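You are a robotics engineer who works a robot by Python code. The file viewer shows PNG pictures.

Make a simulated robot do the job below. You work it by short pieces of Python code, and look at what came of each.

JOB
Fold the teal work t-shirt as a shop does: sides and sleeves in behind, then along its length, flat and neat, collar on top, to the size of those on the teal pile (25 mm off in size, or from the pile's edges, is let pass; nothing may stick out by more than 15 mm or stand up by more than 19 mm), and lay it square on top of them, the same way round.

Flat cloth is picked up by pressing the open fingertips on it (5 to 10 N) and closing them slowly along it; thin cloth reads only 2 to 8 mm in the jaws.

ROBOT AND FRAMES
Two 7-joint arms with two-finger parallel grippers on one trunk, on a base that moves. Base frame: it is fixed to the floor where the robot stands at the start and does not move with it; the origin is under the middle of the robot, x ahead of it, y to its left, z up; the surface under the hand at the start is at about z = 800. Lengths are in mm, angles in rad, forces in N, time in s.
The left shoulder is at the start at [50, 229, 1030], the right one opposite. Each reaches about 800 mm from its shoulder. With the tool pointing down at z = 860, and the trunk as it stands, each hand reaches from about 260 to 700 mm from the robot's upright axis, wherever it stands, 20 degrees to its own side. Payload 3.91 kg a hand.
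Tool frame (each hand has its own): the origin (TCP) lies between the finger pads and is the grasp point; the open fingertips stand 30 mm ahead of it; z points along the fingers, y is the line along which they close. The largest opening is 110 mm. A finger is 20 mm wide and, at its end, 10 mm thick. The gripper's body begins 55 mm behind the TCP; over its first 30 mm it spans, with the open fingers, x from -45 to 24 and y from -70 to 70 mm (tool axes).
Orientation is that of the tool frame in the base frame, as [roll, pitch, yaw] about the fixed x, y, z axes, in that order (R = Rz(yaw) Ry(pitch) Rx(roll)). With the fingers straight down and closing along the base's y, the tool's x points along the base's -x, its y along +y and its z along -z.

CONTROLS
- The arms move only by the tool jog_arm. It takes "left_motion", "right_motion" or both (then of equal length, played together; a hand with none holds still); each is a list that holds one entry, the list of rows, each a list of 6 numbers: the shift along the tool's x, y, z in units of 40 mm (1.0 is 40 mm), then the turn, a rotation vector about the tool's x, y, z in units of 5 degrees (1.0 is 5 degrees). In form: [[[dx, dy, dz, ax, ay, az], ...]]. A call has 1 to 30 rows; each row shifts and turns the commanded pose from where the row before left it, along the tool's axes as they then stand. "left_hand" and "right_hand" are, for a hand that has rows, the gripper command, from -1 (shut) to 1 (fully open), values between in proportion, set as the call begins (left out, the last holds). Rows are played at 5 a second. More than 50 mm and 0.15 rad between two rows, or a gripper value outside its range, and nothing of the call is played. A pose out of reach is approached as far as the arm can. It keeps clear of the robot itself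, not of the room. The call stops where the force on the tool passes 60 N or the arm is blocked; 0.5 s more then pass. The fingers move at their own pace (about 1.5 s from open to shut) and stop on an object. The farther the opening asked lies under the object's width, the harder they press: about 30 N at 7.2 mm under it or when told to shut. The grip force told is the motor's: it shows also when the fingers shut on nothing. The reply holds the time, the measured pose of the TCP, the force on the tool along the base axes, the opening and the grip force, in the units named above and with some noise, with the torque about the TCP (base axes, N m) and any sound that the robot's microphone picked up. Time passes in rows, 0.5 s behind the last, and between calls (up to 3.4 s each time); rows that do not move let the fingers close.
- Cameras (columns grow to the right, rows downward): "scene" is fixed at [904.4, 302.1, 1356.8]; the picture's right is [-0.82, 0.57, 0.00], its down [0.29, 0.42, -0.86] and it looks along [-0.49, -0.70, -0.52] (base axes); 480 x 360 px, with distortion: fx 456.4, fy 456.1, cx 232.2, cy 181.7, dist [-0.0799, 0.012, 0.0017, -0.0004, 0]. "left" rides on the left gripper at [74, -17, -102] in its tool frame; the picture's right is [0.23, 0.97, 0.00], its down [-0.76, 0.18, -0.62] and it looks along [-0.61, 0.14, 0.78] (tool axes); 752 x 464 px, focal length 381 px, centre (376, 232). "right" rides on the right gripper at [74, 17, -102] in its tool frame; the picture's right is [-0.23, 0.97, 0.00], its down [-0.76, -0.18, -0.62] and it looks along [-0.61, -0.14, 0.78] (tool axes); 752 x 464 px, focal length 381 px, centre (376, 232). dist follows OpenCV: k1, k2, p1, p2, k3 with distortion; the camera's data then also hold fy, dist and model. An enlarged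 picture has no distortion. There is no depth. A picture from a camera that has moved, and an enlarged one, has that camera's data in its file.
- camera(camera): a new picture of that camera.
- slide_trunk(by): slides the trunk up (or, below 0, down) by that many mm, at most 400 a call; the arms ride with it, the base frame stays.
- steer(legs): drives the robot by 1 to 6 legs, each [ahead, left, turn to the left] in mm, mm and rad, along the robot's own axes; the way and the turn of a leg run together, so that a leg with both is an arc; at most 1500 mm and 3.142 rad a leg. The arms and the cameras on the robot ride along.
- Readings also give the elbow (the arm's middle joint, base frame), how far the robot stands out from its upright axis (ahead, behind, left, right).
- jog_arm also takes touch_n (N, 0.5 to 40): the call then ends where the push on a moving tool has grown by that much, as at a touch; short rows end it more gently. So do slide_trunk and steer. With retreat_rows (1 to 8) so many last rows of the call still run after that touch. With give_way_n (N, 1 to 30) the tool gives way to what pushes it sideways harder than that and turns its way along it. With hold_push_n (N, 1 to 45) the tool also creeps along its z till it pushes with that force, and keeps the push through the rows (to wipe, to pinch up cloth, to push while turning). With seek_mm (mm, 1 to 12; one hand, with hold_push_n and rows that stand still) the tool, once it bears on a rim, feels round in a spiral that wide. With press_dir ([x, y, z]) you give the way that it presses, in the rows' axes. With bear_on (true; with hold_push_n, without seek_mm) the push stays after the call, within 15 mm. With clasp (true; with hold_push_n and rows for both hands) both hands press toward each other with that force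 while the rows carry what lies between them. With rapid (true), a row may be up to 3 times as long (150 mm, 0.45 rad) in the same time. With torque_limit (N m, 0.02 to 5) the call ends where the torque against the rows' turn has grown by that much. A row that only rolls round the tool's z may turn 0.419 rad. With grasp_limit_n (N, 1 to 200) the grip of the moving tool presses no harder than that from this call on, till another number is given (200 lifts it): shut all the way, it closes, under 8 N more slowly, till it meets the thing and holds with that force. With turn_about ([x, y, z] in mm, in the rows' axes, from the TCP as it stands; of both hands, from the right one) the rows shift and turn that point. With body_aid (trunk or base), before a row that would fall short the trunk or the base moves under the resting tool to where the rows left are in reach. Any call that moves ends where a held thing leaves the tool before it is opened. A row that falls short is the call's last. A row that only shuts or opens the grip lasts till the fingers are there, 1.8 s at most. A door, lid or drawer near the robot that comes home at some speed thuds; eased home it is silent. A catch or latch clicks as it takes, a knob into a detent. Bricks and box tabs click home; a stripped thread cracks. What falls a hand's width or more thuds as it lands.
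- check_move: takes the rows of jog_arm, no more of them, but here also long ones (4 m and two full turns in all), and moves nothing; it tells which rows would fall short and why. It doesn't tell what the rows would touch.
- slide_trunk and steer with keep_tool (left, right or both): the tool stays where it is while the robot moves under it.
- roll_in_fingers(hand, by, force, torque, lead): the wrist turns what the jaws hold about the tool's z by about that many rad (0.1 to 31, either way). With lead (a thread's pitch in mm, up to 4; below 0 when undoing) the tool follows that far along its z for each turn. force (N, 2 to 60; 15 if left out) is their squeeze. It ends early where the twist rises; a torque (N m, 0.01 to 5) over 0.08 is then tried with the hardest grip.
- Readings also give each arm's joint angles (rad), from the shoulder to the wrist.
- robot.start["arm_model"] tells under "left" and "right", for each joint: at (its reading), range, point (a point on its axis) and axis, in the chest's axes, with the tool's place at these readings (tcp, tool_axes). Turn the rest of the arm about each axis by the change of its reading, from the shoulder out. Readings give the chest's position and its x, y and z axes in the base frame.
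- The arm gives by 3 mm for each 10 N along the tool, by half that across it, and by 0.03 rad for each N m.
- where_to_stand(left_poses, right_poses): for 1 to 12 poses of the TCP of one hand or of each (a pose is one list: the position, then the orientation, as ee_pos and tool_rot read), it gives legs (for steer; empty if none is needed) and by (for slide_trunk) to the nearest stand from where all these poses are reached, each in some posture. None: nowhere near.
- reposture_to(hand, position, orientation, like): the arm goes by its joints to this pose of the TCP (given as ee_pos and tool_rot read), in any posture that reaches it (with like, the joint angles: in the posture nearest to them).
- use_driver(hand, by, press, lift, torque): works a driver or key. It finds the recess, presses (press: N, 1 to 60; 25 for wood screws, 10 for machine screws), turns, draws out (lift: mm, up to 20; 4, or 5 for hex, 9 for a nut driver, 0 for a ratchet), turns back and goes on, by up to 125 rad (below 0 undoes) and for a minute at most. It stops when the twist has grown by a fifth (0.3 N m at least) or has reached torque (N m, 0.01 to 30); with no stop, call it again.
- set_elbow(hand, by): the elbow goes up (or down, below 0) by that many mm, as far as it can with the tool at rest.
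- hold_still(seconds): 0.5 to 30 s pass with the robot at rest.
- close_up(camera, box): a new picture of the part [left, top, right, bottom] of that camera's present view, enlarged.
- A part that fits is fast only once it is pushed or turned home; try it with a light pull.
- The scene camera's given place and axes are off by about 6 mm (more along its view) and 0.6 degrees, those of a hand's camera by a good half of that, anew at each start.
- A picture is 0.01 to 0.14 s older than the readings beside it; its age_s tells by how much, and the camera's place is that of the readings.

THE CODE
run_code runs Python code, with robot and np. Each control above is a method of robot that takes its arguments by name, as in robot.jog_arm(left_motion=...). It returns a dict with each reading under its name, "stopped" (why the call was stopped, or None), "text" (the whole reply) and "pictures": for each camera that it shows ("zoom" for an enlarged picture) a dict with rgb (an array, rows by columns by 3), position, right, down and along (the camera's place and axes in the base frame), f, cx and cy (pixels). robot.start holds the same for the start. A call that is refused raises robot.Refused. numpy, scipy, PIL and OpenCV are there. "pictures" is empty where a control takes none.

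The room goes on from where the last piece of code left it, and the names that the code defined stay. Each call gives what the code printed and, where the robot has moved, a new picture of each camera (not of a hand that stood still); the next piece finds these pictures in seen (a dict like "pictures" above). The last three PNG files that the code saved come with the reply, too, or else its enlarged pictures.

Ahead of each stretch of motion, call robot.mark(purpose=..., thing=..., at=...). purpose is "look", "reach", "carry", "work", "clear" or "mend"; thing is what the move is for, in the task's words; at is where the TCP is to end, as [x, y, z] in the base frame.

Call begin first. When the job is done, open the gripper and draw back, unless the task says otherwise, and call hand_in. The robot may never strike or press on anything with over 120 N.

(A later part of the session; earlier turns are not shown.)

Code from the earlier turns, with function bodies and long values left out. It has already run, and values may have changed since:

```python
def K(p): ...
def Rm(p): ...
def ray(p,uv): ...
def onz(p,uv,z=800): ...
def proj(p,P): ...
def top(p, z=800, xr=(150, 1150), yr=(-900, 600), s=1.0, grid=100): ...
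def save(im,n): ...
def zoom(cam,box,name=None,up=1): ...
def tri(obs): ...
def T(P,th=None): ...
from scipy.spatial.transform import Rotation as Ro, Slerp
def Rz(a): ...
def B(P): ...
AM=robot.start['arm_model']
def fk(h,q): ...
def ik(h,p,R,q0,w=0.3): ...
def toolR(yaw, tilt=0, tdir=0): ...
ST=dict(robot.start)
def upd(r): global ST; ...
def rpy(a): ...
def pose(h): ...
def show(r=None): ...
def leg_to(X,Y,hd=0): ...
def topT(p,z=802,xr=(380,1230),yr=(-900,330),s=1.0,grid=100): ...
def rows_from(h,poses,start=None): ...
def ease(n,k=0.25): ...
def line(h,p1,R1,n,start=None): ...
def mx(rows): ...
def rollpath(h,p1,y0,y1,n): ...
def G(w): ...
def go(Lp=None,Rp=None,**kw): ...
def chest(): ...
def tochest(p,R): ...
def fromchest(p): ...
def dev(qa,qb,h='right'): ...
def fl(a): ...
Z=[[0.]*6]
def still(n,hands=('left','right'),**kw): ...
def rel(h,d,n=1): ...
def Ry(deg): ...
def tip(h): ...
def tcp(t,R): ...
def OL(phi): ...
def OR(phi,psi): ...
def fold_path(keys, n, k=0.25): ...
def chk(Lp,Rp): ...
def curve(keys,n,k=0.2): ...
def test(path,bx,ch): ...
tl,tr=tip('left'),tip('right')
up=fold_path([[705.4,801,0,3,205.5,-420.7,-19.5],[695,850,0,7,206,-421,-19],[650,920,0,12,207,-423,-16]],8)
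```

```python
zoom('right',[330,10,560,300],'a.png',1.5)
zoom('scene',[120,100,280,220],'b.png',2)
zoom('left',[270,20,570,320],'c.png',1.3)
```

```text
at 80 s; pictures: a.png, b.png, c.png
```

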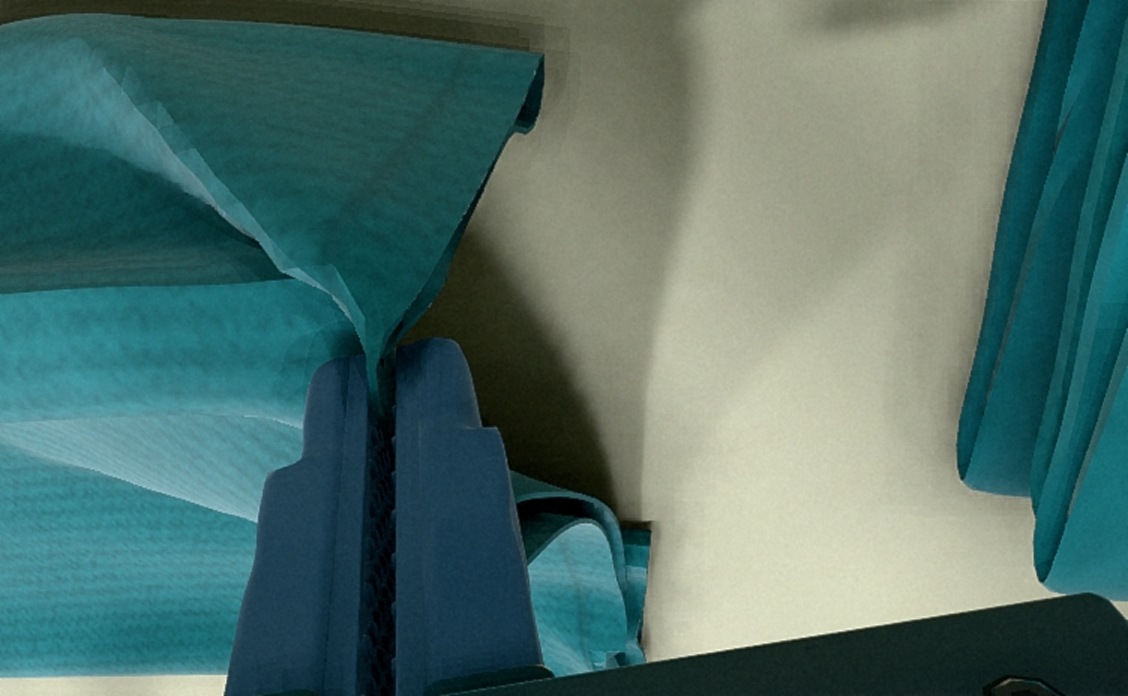

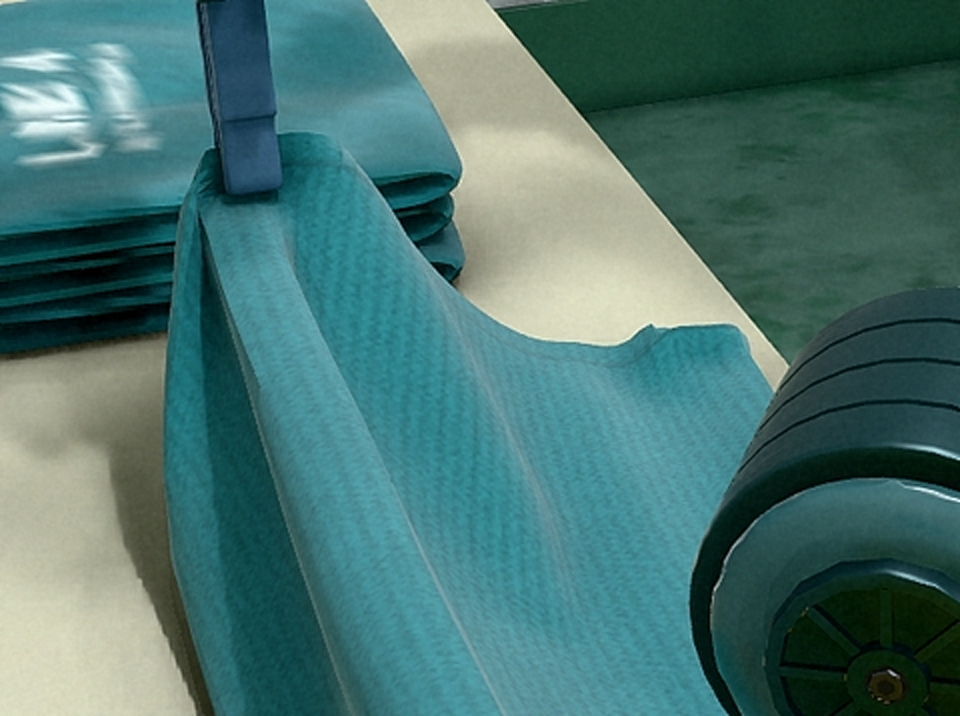

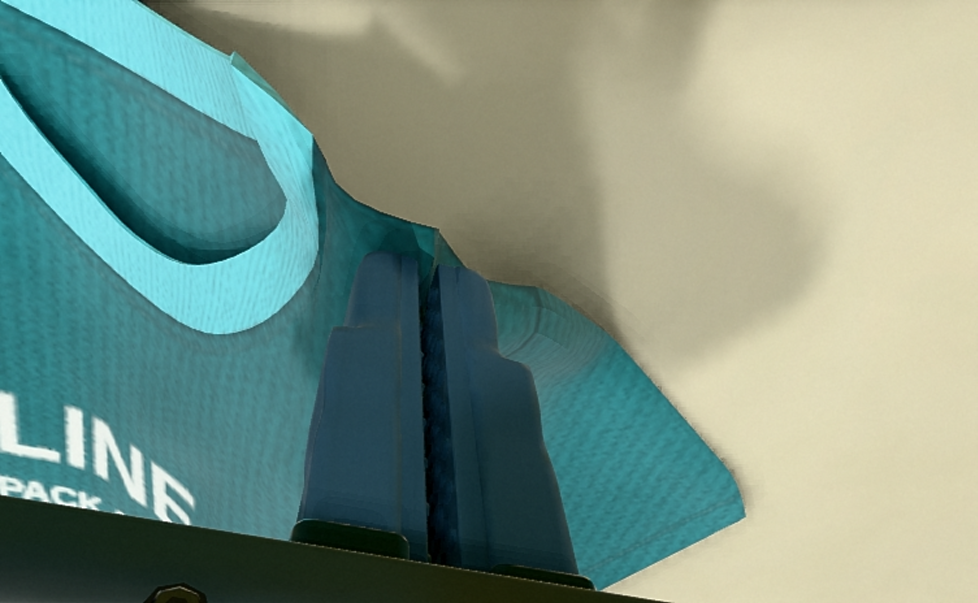

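```python
robot.mark(purpose='work',thing='teal work t-shirt: fold the far side and sleeve in behind',at=fl(B([430,208,1080])))
print(tip('left'),tip('right'))
up=fold_path([[650,916,0,12,207,-423,-16],[600,990,0,16,208,-428,-11],[520,1040,0,20,209,-430,-6],[432,1052,0,20,209,-430,-4]],14)
chk(*up);go(*up)
```

```text
[649.65 207.08 916.  ] [ 634.21 -422.98  916.53]
(np.float64(24.8), np.float64(0.01)) (np.float64(23.6), np.float64(0.023))
every row is in reach
t 83.4 stopped None base [ 171.08 -124.39] 0.0 chest z 1139.7 out [360.0, 300.0, 600.0, 600.0]
left [ 431.85  210.24 1081.9 ] x [0. 1. 0.] z [-0.  0. -1.] F [ 0.3  -0.75 -0.1 ] M [-0.02  0.03  0.01] w 2.4 gf 28.8 q [ 2.    1.55 -1.44  2.36 -1.14  1.95  2.46]
right [ 428.48 -440.52 1080.9 ] x [ 1.  0. -0.] z [-0.01  0.35 -0.94] F [-0.18  1.09  0.3 ] M [-0.06 -0.02 -0.01] w 2.6 gf 29.9 q [ 1.66  1.7  -1.17  2.31 -0.95  1.71  0.74]
at 83 s; pictures: scene, right, left
```

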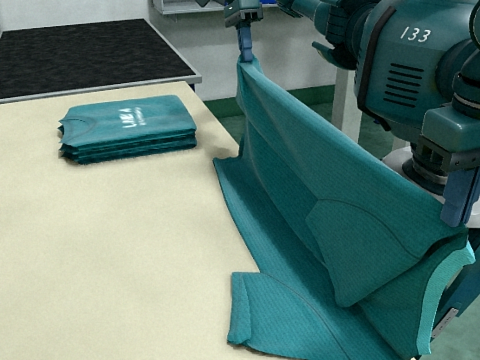

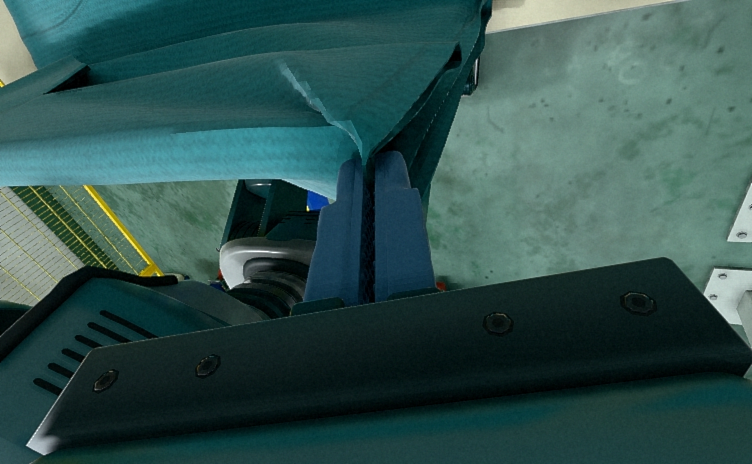

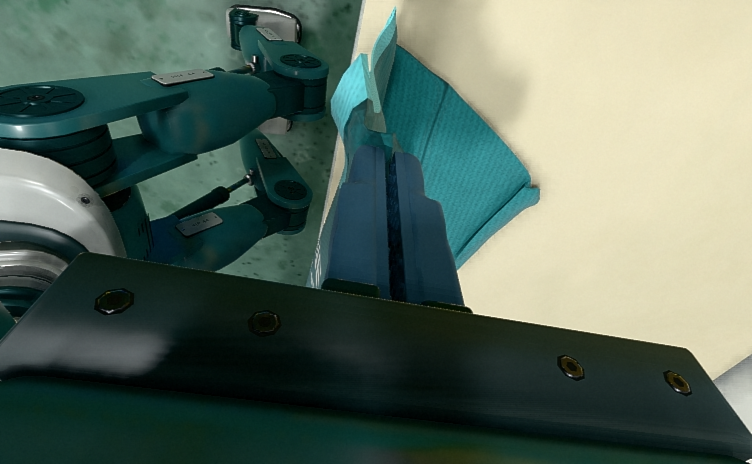

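```python
S6=dict(seen)
za=zoom('scene',[205,255,345,360],'a.png',2)
zb=zoom('left',[400,90,600,290],'b.png',1.4)
zc=zoom('scene',[280,180,480,360],'c.png',2)
```

```text
at 84 s; pictures: a.png, b.png, c.png
```

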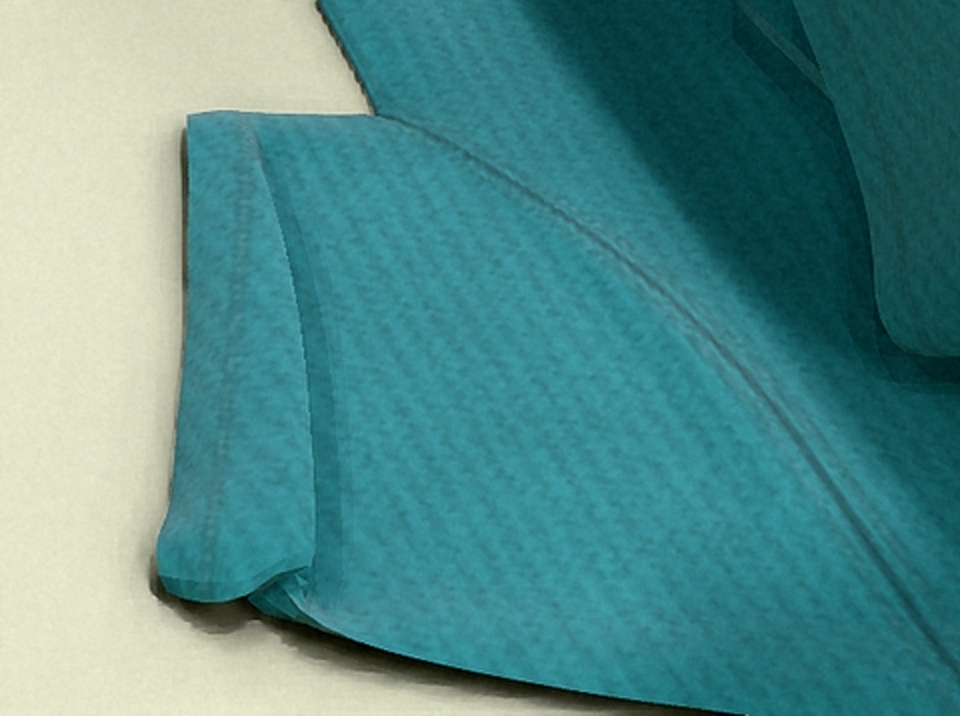

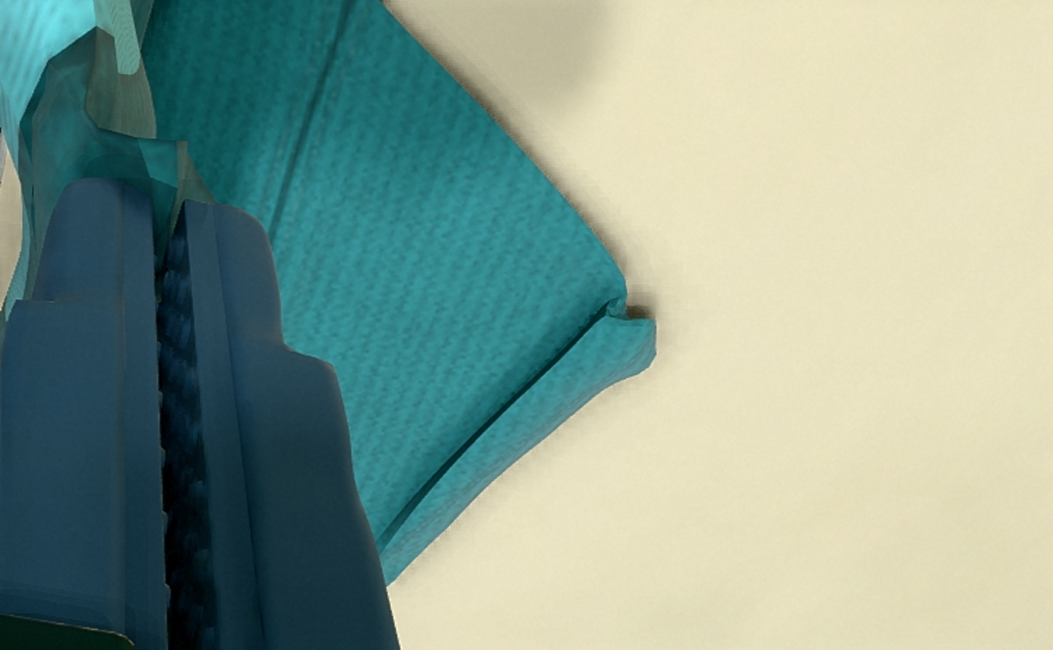

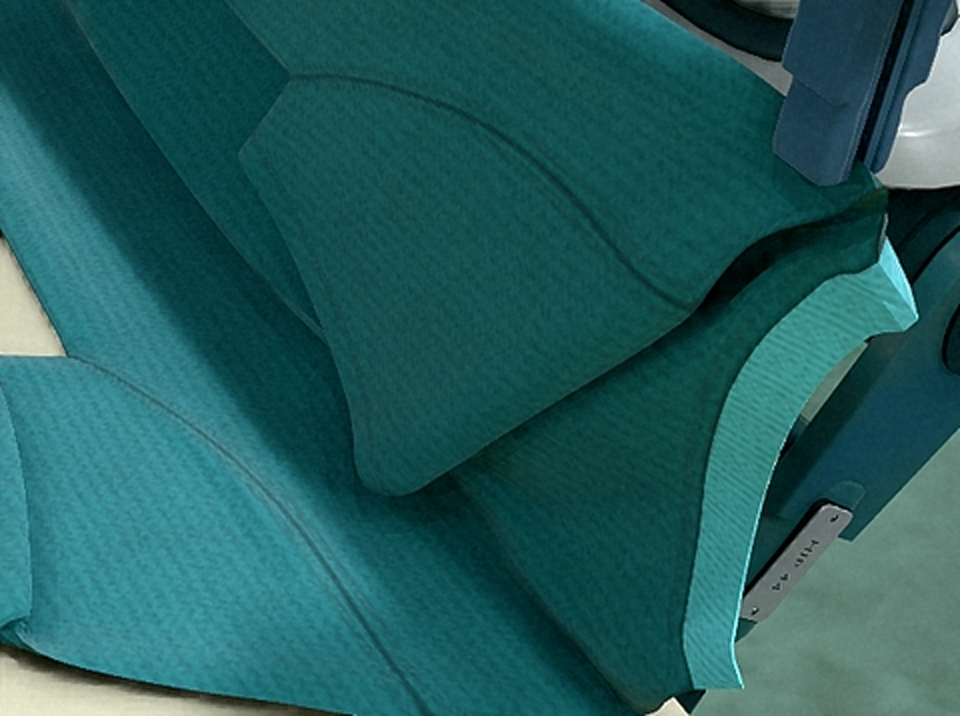

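```python
def onY(p,uv,Y):
    v=T(ray(p,uv));o=T(np.array(p['position'],float));return o+v*((Y-o[1])/v[:,1:2])
for Y in (70,85,100): print('tip',onY(zc,[[385/2,495/2],[358/2,470/2]],Y))
for Y in (-40,-55): print('cuff low',onY(zc,[[240/2,150/2]],Y))
x,e=tri([(zc,(240/2,150/2)),(S6['right'],(87,67))]);print('tri',T(x),e)
x,e=tri([(zc,(290/2,78/2)),(S6['right'],(47,93))]);print('tri armpit',T(x),e)
print('N flap edge',T(onz(S6['scene'],[[213,159],[235,225],[260,272],[232,273],[228,341]],802)))
print('N sleeve',T(onz(S6['left'],[[538,190],[449,85],[400,45]],803)))
x,e=tri([(za,(160/2,570/2)),(zb,(655/1.4,340/1.4))]);print('N tip',T(x),e)
x,e=tri([(za,(312/2,565/2)),(zb,(606/1.4,315/1.4))]);print('N pleat',T(x),e)
zoom('right',[0,0,260,160],'a.png',1.4);zoom('right',[330,0,560,230],'b.png',1.4);zoom('scene',[195,45,315,200],'c.png',2)
```

```text
tip [[436.7   70.   778.54]
 [453.04  70.   799.47]]
tip [[448.77  85.   797.81]
 [464.56  85.   818.03]]
tip [[460.84 100.   817.07]
 [476.09 100.   836.59]]
cuff low [[460.42 -40.   895.23]]
cuff low [[451.36 -55.   882.87]]
tri [457.52 -46.99 889.1 ] [1.3, 1.3]
tri armpit [447.12 -32.26 933.6 ] [3.6, 3.6]
N flap edge [[ 490.94 -468.68  802.  ]
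 [ 536.59 -182.77  802.  ]
 [ 543.55  -36.06  802.  ]
 [ 591.17  -50.73  802.  ]
 [ 647.94   87.67  802.  ]]
N sleeve [[654.55  93.7  803.  ]
 [511.82 184.4  803.  ]
 [455.73 208.34 803.  ]]
N tip [651.1   95.26 815.86] [0.3, 0.3]
N pleat [622.6  108.68 825.  ] [3.4, 3.4]
at 84 s; pictures: a.png, b.png, c.png
```

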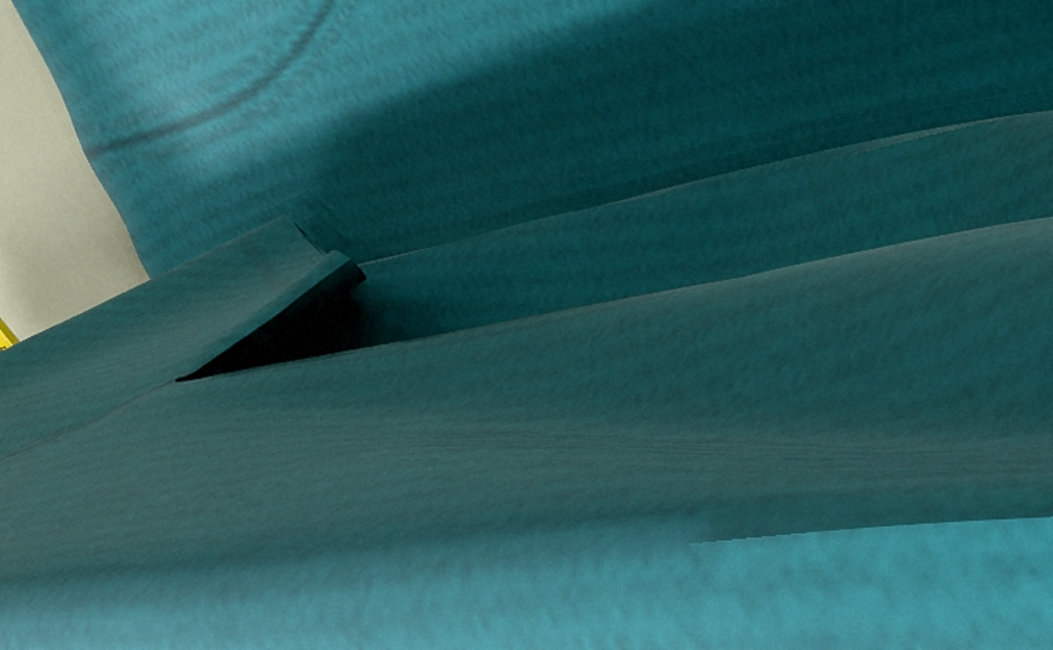

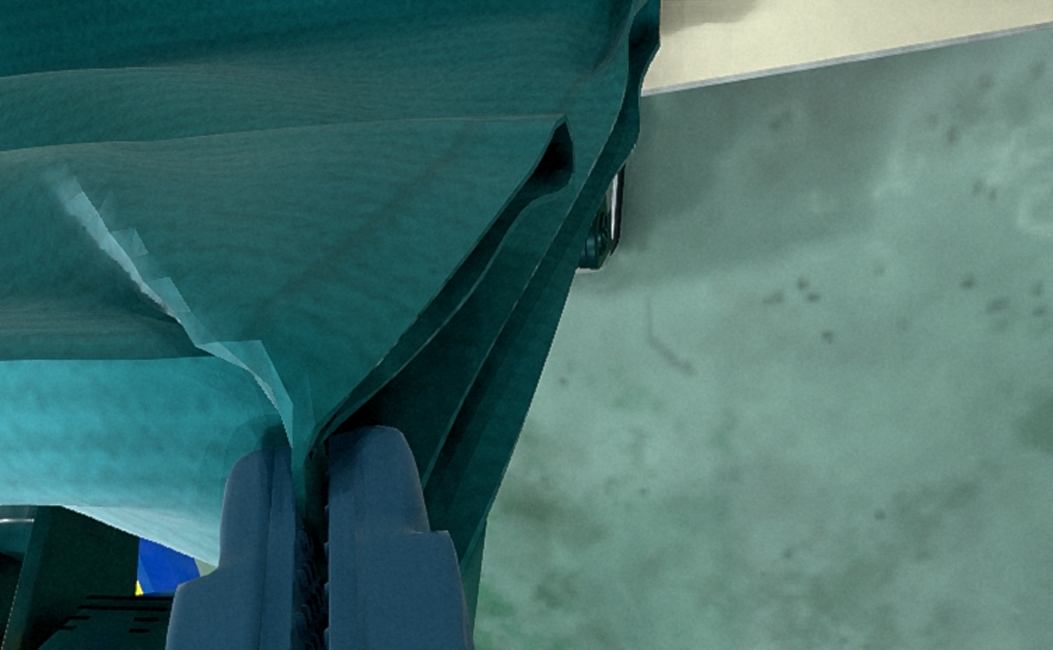

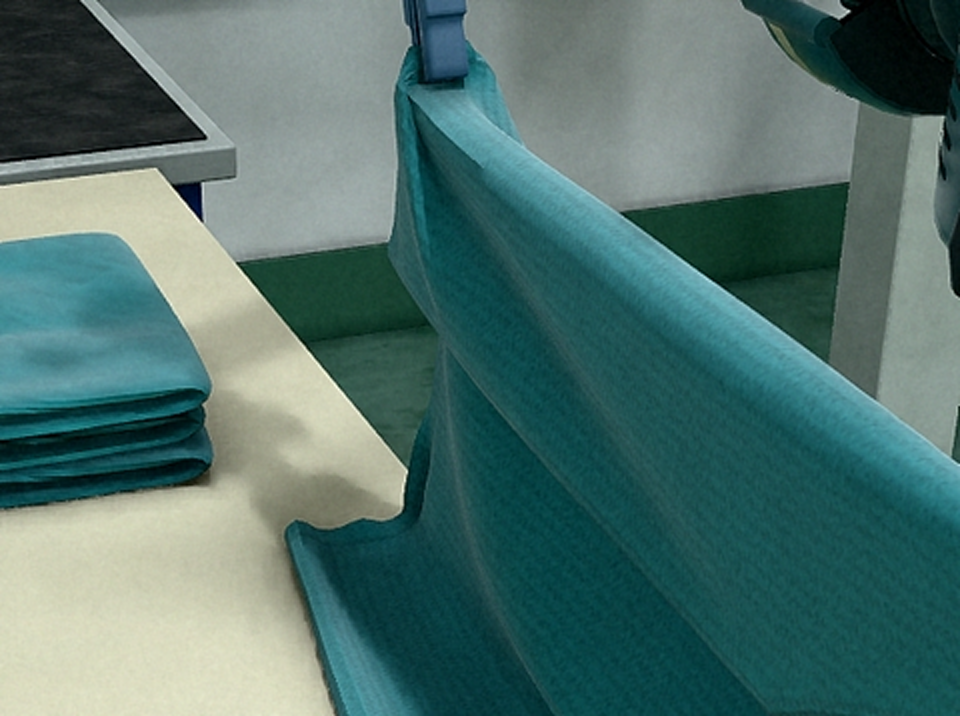

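```python
robot.mark(purpose='work',thing='teal work t-shirt: fold the far side and sleeve in behind',at=fl(B([705,208,842])))
dn=fold_path([[432,1052,0,20,210,-430,-4],[466,1048,-1,20,210,-431,-4],[497,1031,-4,19,210,-431,-5],[533,989,-10,17,210,-431,-6],[574,938,-18,15,210,-431,-8],[612,899,-23,13,210,-431,-9]],16,0.15)
d2=fold_path([[612,899,-23,13,210,-431,-9],[655,856,-27,11,209,-430,-9],[693,816,-27,10,208,-429,-9]],9)
chk(dn[0]+d2[0],dn[1]+d2[1])
go(*dn)
zoom('scene',[140,120,440,345],'a.png',2)
```

```text
(np.float64(18.2), np.float64(0.038)) (np.float64(17.9), np.float64(0.039))
every row is in reach
t 87.6 stopped None base [ 171.08 -124.39] 0.0 chest z 1140.7 out [580.0, 300.0, 520.0, 540.0]
left [625.13 208.51 926.4 ] x [0. 1. 0.] z [-0.39  0.   -0.92] F [ 0.49 -0.7   0.  ] M [0.01 0.01 0.03] w 2.4 gf 28.1 q [ 1.61  0.9  -1.75  1.42 -1.33  1.77  2.08]
right [ 615.24 -437.86  926.1 ] x [ 0.92 -0.   -0.39] z [-0.38  0.23 -0.9 ] F [-0.55  1.3   0.4 ] M [-0.05 -0.1   0.  ] w 2.6 gf 30.1 q [ 1.44  0.98 -1.52  1.44 -1.24  1.75  0.54]
at 88 s; pictures: scene, right, left, a.png
```

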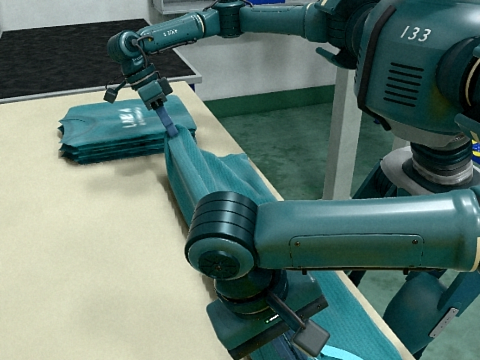

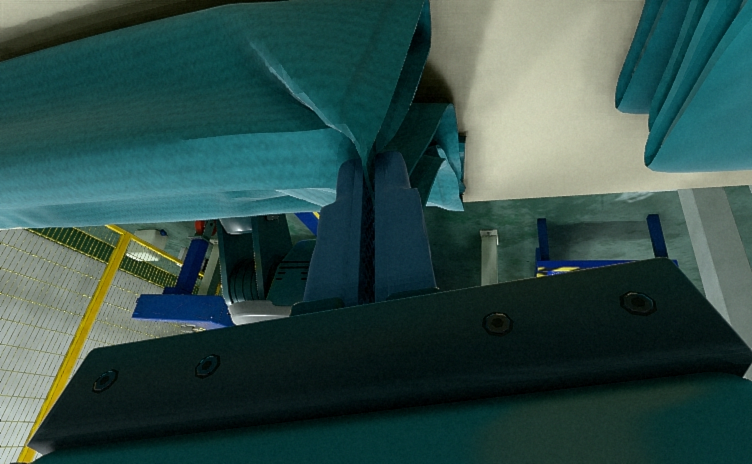

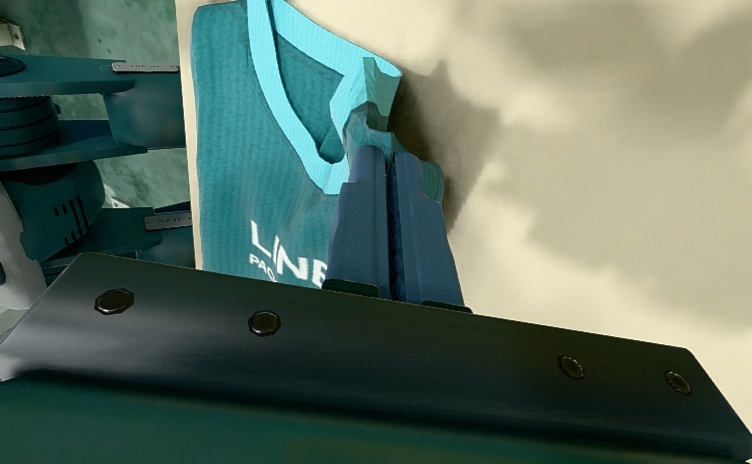

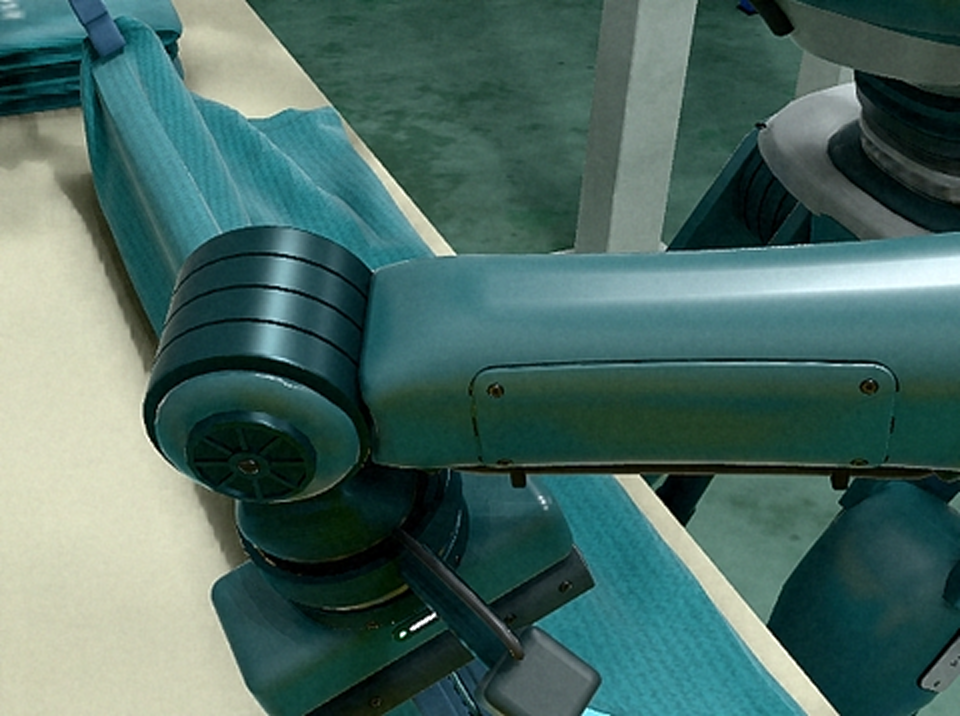

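```python
go(*d2)
S7=dict(seen)
```

```text
t 90.3 stopped None base [ 171.08 -124.39] 0.0 chest z 1140.7 out [670.0, 300.0, 430.0, 430.0]
left [706.55 208.12 843.4 ] x [-0.  1. -0.] z [-0.45 -0.   -0.89] F [-0.09 -0.44  0.4 ] M [ 0.01 -0.02  0.03] w 2.4 gf 28.4 q [ 1.41  0.47 -1.78  0.62 -1.36  1.76  1.7 ]
right [ 696.77 -433.88  842.3 ] x [ 0.89  0.   -0.45] z [-0.44  0.17 -0.88] F [-0.71  0.33  1.6 ] M [ 0.01 -0.13 -0.02] w 2.6 gf 29.7 q [ 1.35  0.55 -1.59  0.72 -1.35  1.77  0.21]
at 90 s; pictures: scene, right, left
```

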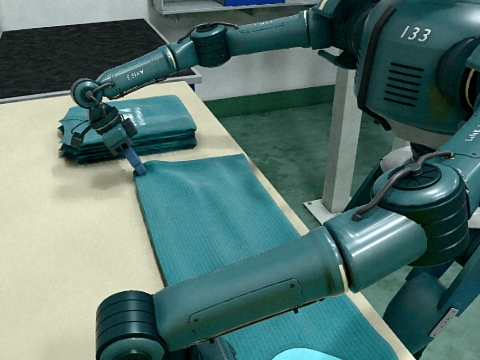

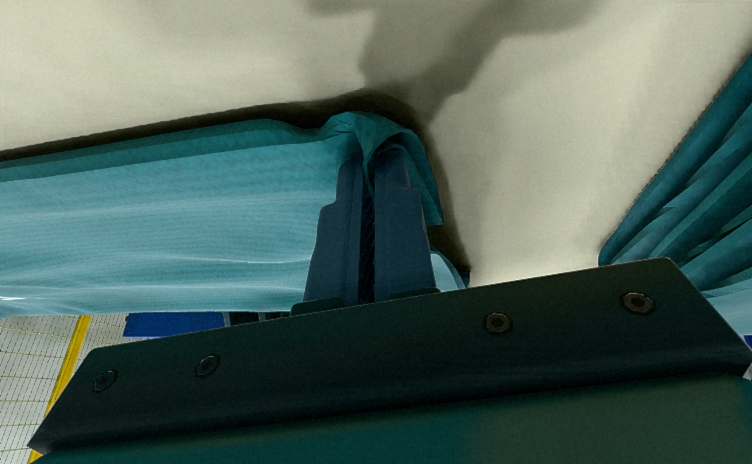

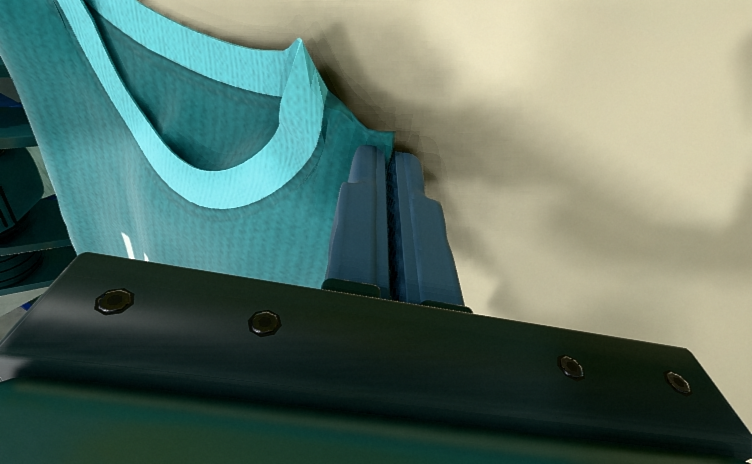

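```python
save(topT(S7['scene'],z=806,xr=(390,790),yr=(-520,290),s=1.5,grid=50),'a.png')
zoom('scene',[110,130,310,280],'b.png',2)
zoom('right',[230,70,520,300],'c.png',1.4)
print(T(onz(S7['right'],[[0,160],[130,140],[270,119],[350,112],[415,132],[443,223],[470,272]],805)))
print(T(onz(S7['left'],[[225,208],[300,38],[0,45],[76,252]],812)))
```

```text
[[ 546.59  -15.85  805.  ]
 [ 548.46 -188.07  805.  ]
 [ 549.43 -322.99  805.  ]
 [ 545.56 -382.86  805.  ]
 [ 519.05 -421.52  805.  ]
 [ 383.68 -420.92  805.  ]
 [ 247.96 -435.38  805.  ]]
[[ 467.07   71.56  812.  ]
 [ 522.97  224.01  812.  ]
 [ 231.97  132.95  812.  ]
 [ 240.05 -107.82  812.  ]]
at 91 s; pictures: a.png, b.png, c.png
```

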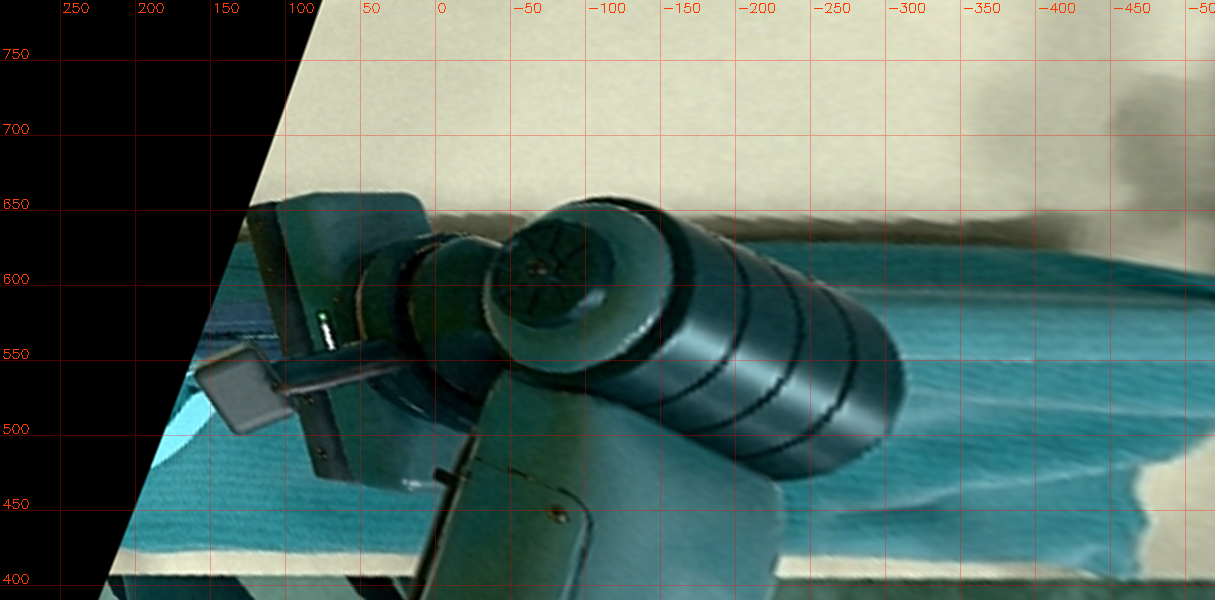

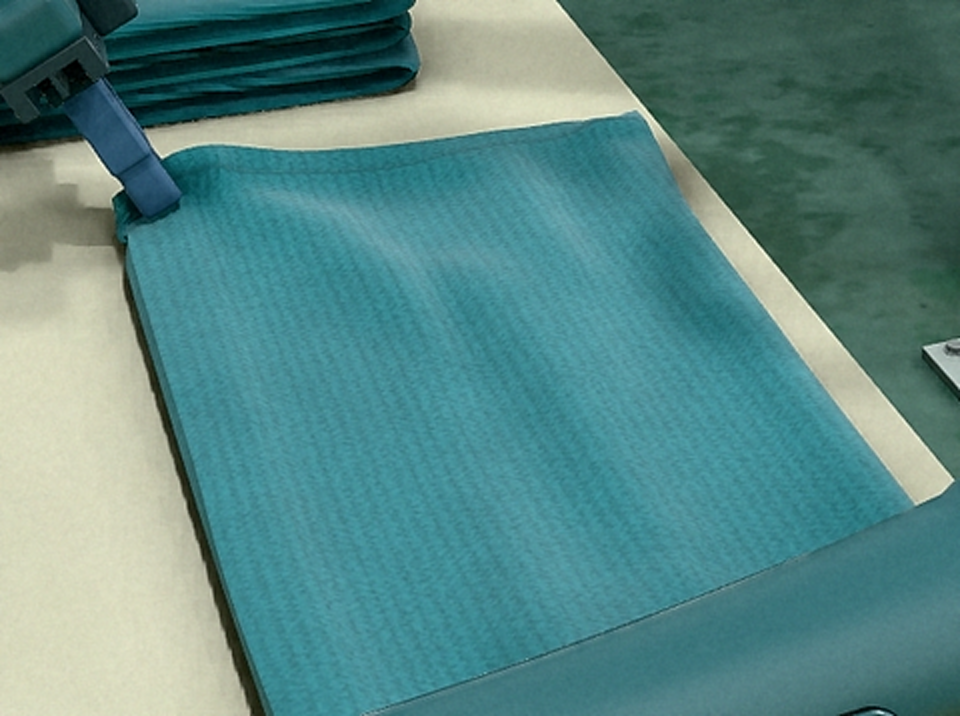

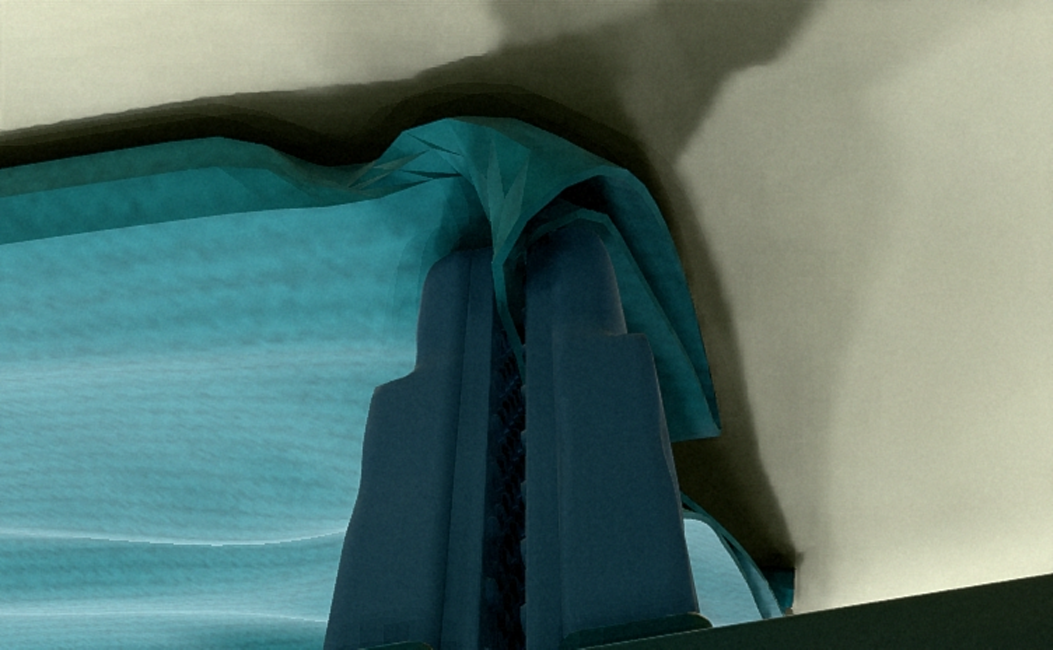

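```python
S8=dict(seen)
save(topT(S8['scene'],z=806,xr=(390,790),yr=(-520,290),s=1.5,grid=50),'a.png')
print(T(onz(S8['right'],[[0,160],[130,140],[270,119],[350,112],[415,132],[443,223],[470,272]],803)))
print(T(onz(S8['left'],[[225,208],[300,38],[0,45],[76,252]],812)))
```

```text
[[ 710.92 -252.49  803.  ]
 [ 709.55 -328.73  803.  ]
 [ 708.11 -394.08  803.  ]
 [ 704.95 -424.84  803.  ]
 [ 688.67 -445.5   803.  ]
 [ 603.61 -445.9   803.  ]
 [ 507.   -455.54  803.  ]]
[[610.79 145.3  812.  ]
 [648.6  244.85 812.  ]
 [435.02 176.23 812.  ]
 [440.32   6.33 812.  ]]
at 91 s; pictures: a.png
```

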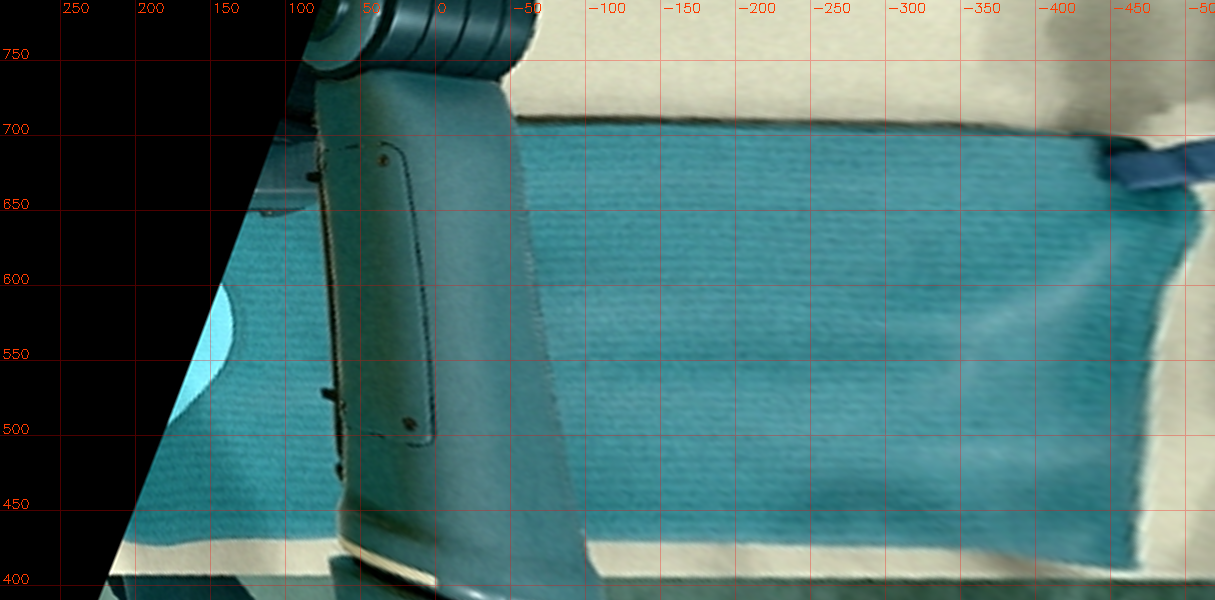

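```python
def Rx(deg): return Ro.from_euler('x',np.radians(deg)).as_matrix()
def O3(h,rot,phi,psi):
    # rot: heading of the collar (90 at the pick, 0 at the pile); phi: lean toward the collar; psi: lean inward
    return Rz(np.radians(rot))@Ry(-phi)@toolR(0,psi,-90 if h=='left' else 90)
def P3(h,c,rot,half):
    return np.array(c,float)+Rz(np.radians(rot))@np.array([0,half if h=='left' else -half,0])
def seq(states,q0=None,verbose=True):
    res={}
    for h in ('left','right'):
        q=np.array(ST[h+'_joint angles']) if q0 is None else q0[h]
        for (bx,by,hd,ch),c,rot,half,phi,psi in states:
            p,R=tcp(P3(h,c,rot,half),O3(h,rot,phi,psi));A=Rz(-np.radians(hd))
            for _ in range(2): q,e=ik(h,A@(p-[bx,by,ch]),A@R,q,1.0)
            if verbose: print(h[0],(bx,by,hd,ch),c,rot,q,round(e),fk(h,q)[2].round())
        res[h]=q
    return res
q0={'left':np.array([1.7,.8,-1.5,2,-1.3,1.6,2.5]),'right':np.array([1.5,.4,-1.5,1.2,-1.5,1.4,-1.])}
for b in ((171,-124,0,1140),(171,-220,0,1140),(171,-220,20,1140)):
    seq([(b,(574,-105,1000),90,125,0,7),(b,(574,-105,798),90,125,0,7),(b,(574,-80,950),90,115,0,25),(b,(574,-80,1050),80,115,0,35),(b,(574,-80,1170),70,115,10,45)],q0)
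b=(150,-682,0,1240)
seq([(b,(890,-682,1190),0,115,45,40),(b,(700,-682,1040),0,115,50,45),(b,(505,-682,878),0,115,60,45)],{'left':np.array([1.9,.5,-1.5,1,-1.3,1.2,.5]),'right':np.array([1.9,.5,-1.5,1,-1.3,1.2,.5])});
```

```text
l (171, -124, 0, 1140) (574, -105, 1000) 90 [ 2.76  0.04 -2.2   2.24 -0.67  0.73  2.97] 0 [177. 226. 283.]
l (171, -124, 0, 1140) (574, -105, 798) 90 [ 2.32 -0.37 -2.54  2.1  -0.78  0.29  2.97] 38 [270. 106. 182.]
l (171, -124, 0, 1140) (574, -80, 950) 90 [ 2.94 -0.29 -2.4   2.4  -0.66  0.23  2.97] 31 [124. 128. 284.]
l (171, -124, 0, 1140) (574, -80, 1050) 80 [ 2.94  0.37 -2.18  2.48 -1.07  0.74  2.97] 40 [121. 327. 286.]
l (171, -124, 0, 1140) (574, -80, 1170) 70 [ 2.94  0.65 -1.8   2.48 -1.2   1.18  2.93] 0 [107. 402. 252.]
r (171, -124, 0, 1140) (574, -105, 1000) 90 [ 1.7  -0.02 -1.52  0.89 -1.4   1.76 -0.64] 0 [ 357. -204.   41.]
r (171, -124, 0, 1140) (574, -105, 798) 90 [ 1.38 -0.05 -1.67  0.81 -1.55  1.45 -0.71] 0 [ 352. -195.  -62.]
r (171, -124, 0, 1140) (574, -80, 950) 90 [ 1.59 -0.37 -1.57  0.16 -1.33  1.93 -0.99] 10 [332. -98.   6.]
r (171, -124, 0, 1140) (574, -80, 1050) 80 [ 1.87 -0.28 -2.54  0.32 -0.11  1.98 -0.85] 25 [ 337. -133.   72.]
r (171, -124, 0, 1140) (574, -80, 1170) 70 [ 2.04 -0.05 -2.28  0.47  0.    1.98 -0.63] 35 [ 332. -198.  127.]
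l (171, -220, 0, 1140) (574, -105, 1000) 90 [ 2.75  0.41 -2.33  2.45 -0.93  0.83  2.97] 0 [173. 339. 263.]
l (171, -220, 0, 1140) (574, -105, 798) 90 [ 2.05  0.32 -2.54  2.2  -1.41  0.63  2.97] 61 [322. 315. 122.]
l (171, -220, 0, 1140) (574, -80, 950) 90 [ 2.94 -0.15 -2.54  2.48 -0.83  0.34  2.97] 50 [128. 171. 295.]
l (171, -220, 0, 1140) (574, -80, 1050) 80 [ 2.44  0.87 -1.81  2.48 -1.3   1.38  2.97] 59 [193. 453. 161.]
l (171, -220, 0, 1140) (574, -80, 1170) 70 [ 2.18  1.03 -1.05  2.48 -1.25  1.76  2.69] 22 [189. 485. 108.]
r (171, -220, 0, 1140) (574, -105, 1000) 90 [ 1.73 -0.37 -1.57  0.44 -1.37  1.73 -0.74] 9 [328. -98.  44.]
r (171, -220, 0, 1140) (574, -105, 798) 90 [ 1.33 -0.37 -1.57  0.42 -1.66  1.44 -0.77] 14 [323. -98. -68.]
r (171, -220, 0, 1140) (574, -80, 950) 90 [ 1.6  -0.37 -1.57  0.39 -1.25  1.74 -0.75] 49 [331. -98.   9.]
r (171, -220, 0, 1140) (574, -80, 1050) 80 [ 1.75 -0.37 -1.57  0.23 -0.99  1.94 -0.62] 54 [327. -98.  49.]
r (171, -220, 0, 1140) (574, -80, 1170) 70 [ 1.95 -0.28 -2.2   0.2   0.    1.98 -0.51] 50 [ 327. -127.   97.]
l (171, -220, 20, 1140) (574, -105, 1000) 90 [ 2.2   0.31 -1.83  2.19 -1.21  1.19  2.97] 0 [296. 307. 174.]
l (171, -220, 20, 1140) (574, -105, 798) 90 [ 1.09  0.36 -1.59  2.13 -2.17  1.62  2.97] 0 [ 314.  320. -137.]
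l (171, -220, 20, 1140) (574, -80, 950) 90 [ 1.13  0.38 -1.18  2.45 -2.16  1.98  2.97] 4 [ 320.  327. -119.]
l (171, -220, 20, 1140) (574, -80, 1050) 80 [ 1.34  0.44 -0.91  2.48 -1.88  1.97  2.82] 9 [333. 346. -54.]
l (171, -220, 20, 1140) (574, -80, 1170) 70 [ 1.58  0.49 -0.67  2.42 -1.7   1.98  2.53] 0 [329. 363.  18.]
r (171, -220, 20, 1140) (574, -105, 1000) 90 [ 1.7   0.27 -1.53  1.13 -1.37  1.73 -0.35] 0 [ 351. -294.   41.]
r (171, -220, 20, 1140) (574, -105, 798) 90 [ 1.39  0.25 -1.67  1.07 -1.54  1.4  -0.41] 0 [ 350. -286.  -58.]
r (171, -220, 20, 1140) (574, -80, 950) 90 [ 1.56  0.05 -1.49  0.64 -1.28  1.86 -0.58] 0 [ 361. -226.   -1.]
r (171, -220, 20, 1140) (574, -80, 1050) 80 [ 1.79  0.06 -1.86  0.5  -0.7   1.98 -0.51] 0 [ 354. -229.   63.]
r (171, -220, 20, 1140) (574, -80, 1170) 70 [ 1.97  0.22 -1.89  0.58 -0.35  1.98 -0.35] 0 [ 335. -279.  114.]
l (150, -682, 0, 1240) (890, -682, 1190) 0 [ 1.6   0.44 -1.32  0.82 -1.19  0.91 -0.07] 0 [339. 343.  12.]
l (150, -682, 0, 1240) (700, -682, 1040) 0 [ 1.2   1.01 -1.43  1.86 -1.64  0.37  0.35] 0 [220. 482. -62.]
l (150, -682, 0, 1240) (505, -682, 878) 0 [ 0.73  1.15 -1.79  2.12 -1.3  -0.44 -0.62] 0 [ 144.  504. -111.]
r (150, -682, 0, 1240) (890, -682, 1190) 0 [ 1.6   0.44 -1.32  0.82 -1.19  0.91 -0.07] 0 [ 339. -343.   12.]
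r (150, -682, 0, 1240) (700, -682, 1040) 0 [ 1.2   1.01 -1.43  1.86 -1.64  0.37  0.35] 0 [ 220. -481.  -62.]
r (150, -682, 0, 1240) (505, -682, 878) 0 [ 0.73  1.15 -1.79  2.12 -1.3  -0.44 -0.62] 0 [ 143. -504. -111.]
at 91 s; pictures: none, as the robot has not moved
```

```python
import itertools
def score(b,verbose=False):
    st=[((574,-105,930),90,125,0,7),((574,-105,798),90,125,0,7),((574,-100,900),90,115,0,20),((574,-95,1050),90,115,5,25),((574,-90,1190),90,115,15,25)]
    worst=0;mg=9
    for h in ('left','right'):
        q=np.array([1.5,.5,-1.5,1.9,-1.5,1.5,2.4]) if h=='left' else np.array([1.5,.4,-1.5,1.2,-1.5,1.4,-.3])
        lo,hi=np.array(AM[h]['range']).T
        for c,rot,half,phi,psi in st:
            p,R=tcp(P3(h,c,rot,half),O3(h,rot,phi,psi));A=Rz(-np.radians(b[2]))
            q,e=ik(h,A@(p-[b[0],b[1],b[3]]),A@R,q,1.0);worst=max(worst,e);m=np.minimum(q-lo,hi-q);mg=min(mg,m[[1,3,5,6]].min())
            if verbose: print(h[0],c,q,round(e))
    return round(worst),round(mg,2)
res=[]
for bx,by,hd,ch in itertools.product((150,180),(-240,-300),(30,40,50),(1180,1250)):
    res.append((score((bx,by,hd,ch)),(bx,by,hd,ch)))
res.sort(key=lambda r:(r[0][0],-r[0][1]))
for r in res[:10]: print(r)
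score(res[0][1],True)
```

```text
((0, np.float64(0.25)), (180, -300, 50, 1250))
((0, np.float64(0.22)), (180, -300, 40, 1250))
((0, np.float64(0.2)), (150, -300, 50, 1250))
((0, np.float64(0.2)), (180, -240, 50, 1250))
((0, np.float64(0.18)), (150, -240, 50, 1250))
((0, np.float64(0.18)), (150, -300, 40, 1250))
((0, np.float64(0.13)), (150, -240, 40, 1250))
((0, np.float64(0.12)), (150, -300, 30, 1250))
((0, np.float64(0.11)), (180, -300, 50, 1180))
((0, np.float64(0.1)), (180, -300, 30, 1250))
l (574, -105, 930) [ 1.37  0.08 -1.73  1.85 -1.91  1.39  2.51] 0
l (574, -105, 798) [ 1.15  0.04 -1.92  1.61 -2.13  1.18  2.46] 0
l (574, -100, 900) [ 1.28  0.17 -1.8   1.95 -2.25  1.24  2.61] 0
l (574, -95, 1050) [ 1.54  0.17 -1.56  2.14 -2.01  1.46  2.66] 0
l (574, -90, 1190) [ 1.84  0.09 -1.31  2.03 -1.71  1.71  2.57] 0
r (574, -105, 930) [ 1.38  0.89 -1.61  1.54 -1.56  1.38 -0.06] 0
r (574, -105, 798) [ 1.15  0.76 -1.68  1.29 -1.64  1.13 -0.16] 0
r (574, -100, 900) [ 1.27  0.82 -1.56  1.31 -1.37  1.4  -0.26] 0
r (574, -95, 1050) [ 1.48  0.91 -1.43  1.39 -1.19  1.63 -0.21] 0
r (574, -90, 1190) [ 1.68  0.93 -1.31  1.39 -1.08  1.76 -0.16] 0
at 91 s; pictures: none, as the robot has not moved
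```

```python
robot.mark(purpose='clear',thing='teal work t-shirt, far fold',at=fl(B([690,205,940])))
r=still(2,left_hand=G(22),right_hand=G(22))
tl,tr=tip('left'),tip('right')
Lp=[tcp(v[:3],OL(v[3])) for v in curve([[*tl,-27],[*(tl+[6,1,10]),-25],[*(tl+[12,2,30]),-18],[*(tl+[6,0,70]),-9],[*(tl+[-15,-10,110]),0]],8)]
Rp=[tcp(v[:3],OR(v[3],v[4])) for v in curve([[*tr,-27,10],[*(tr+[4,-6,10]),-25,10],[*(tr+[10,-14,30]),-18,8],[*(tr+[10,-14,70]),-9,4],[*(tr+[5,0,110]),0,0]],8)]
c=robot.check_move(left_motion=[rows_from('left',Lp)],right_motion=[rows_from('right',Rp)])['text'];print(c,mx(rows_from('left',Lp)),mx(rows_from('right',Rp)))
if c.startswith('every'): go(Lp,Rp)
```

```text
t 91.5 stopped None base [ 171.08 -124.39] 0.0 chest z 1140.7 out [670.0, 300.0, 430.0, 430.0]
left [706.5  208.31 843.6 ] x [-0.  1. -0.] z [-0.45 -0.   -0.89] F [0.61 0.05 0.3 ] M [0.05 0.04 0.01] w 22.3 gf 0.1 q [ 1.41  0.47 -1.78  0.62 -1.36  1.76  1.71]
right [ 696.75 -434.19  842.4 ] x [ 0.89 -0.   -0.45] z [-0.44  0.17 -0.88] F [-0.61 -0.05  1.1 ] M [-0.05 -0.15 -0.03] w 21.4 gf 0.1 q [ 1.35  0.55 -1.59  0.72 -1.35  1.77  0.21]
every row is in reach (np.float64(18.7), np.float64(0.092)) (np.float64(18.2), np.float64(0.093))
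t 93.6 stopped None base [ 171.08 -124.39] 0.0 chest z 1141.2 out [620.0, 300.0, 540.0, 520.0]
left [677.69 198.33 957.5 ] x [-0.  1. -0.] z [ 0.  0. -1.] F [0.34 0.29 0.3 ] M [0.01 0.02 0.  ] w 22.3 gf 0.1 q [ 1.7   0.96 -1.74  1.55 -1.5   1.51  2.15]
right [ 689.14 -429.97  956.2 ] x [ 1. -0. -0.] z [-0.   -0.01 -1.  ] F [-0.48 -0.54  0.8 ] M [ 0.04 -0.06 -0.02] w 21.4 gf 0.1 q [ 1.57  0.9  -1.55  1.5  -1.58  1.59  0.61]
at 94 s; pictures: scene, right, left
```

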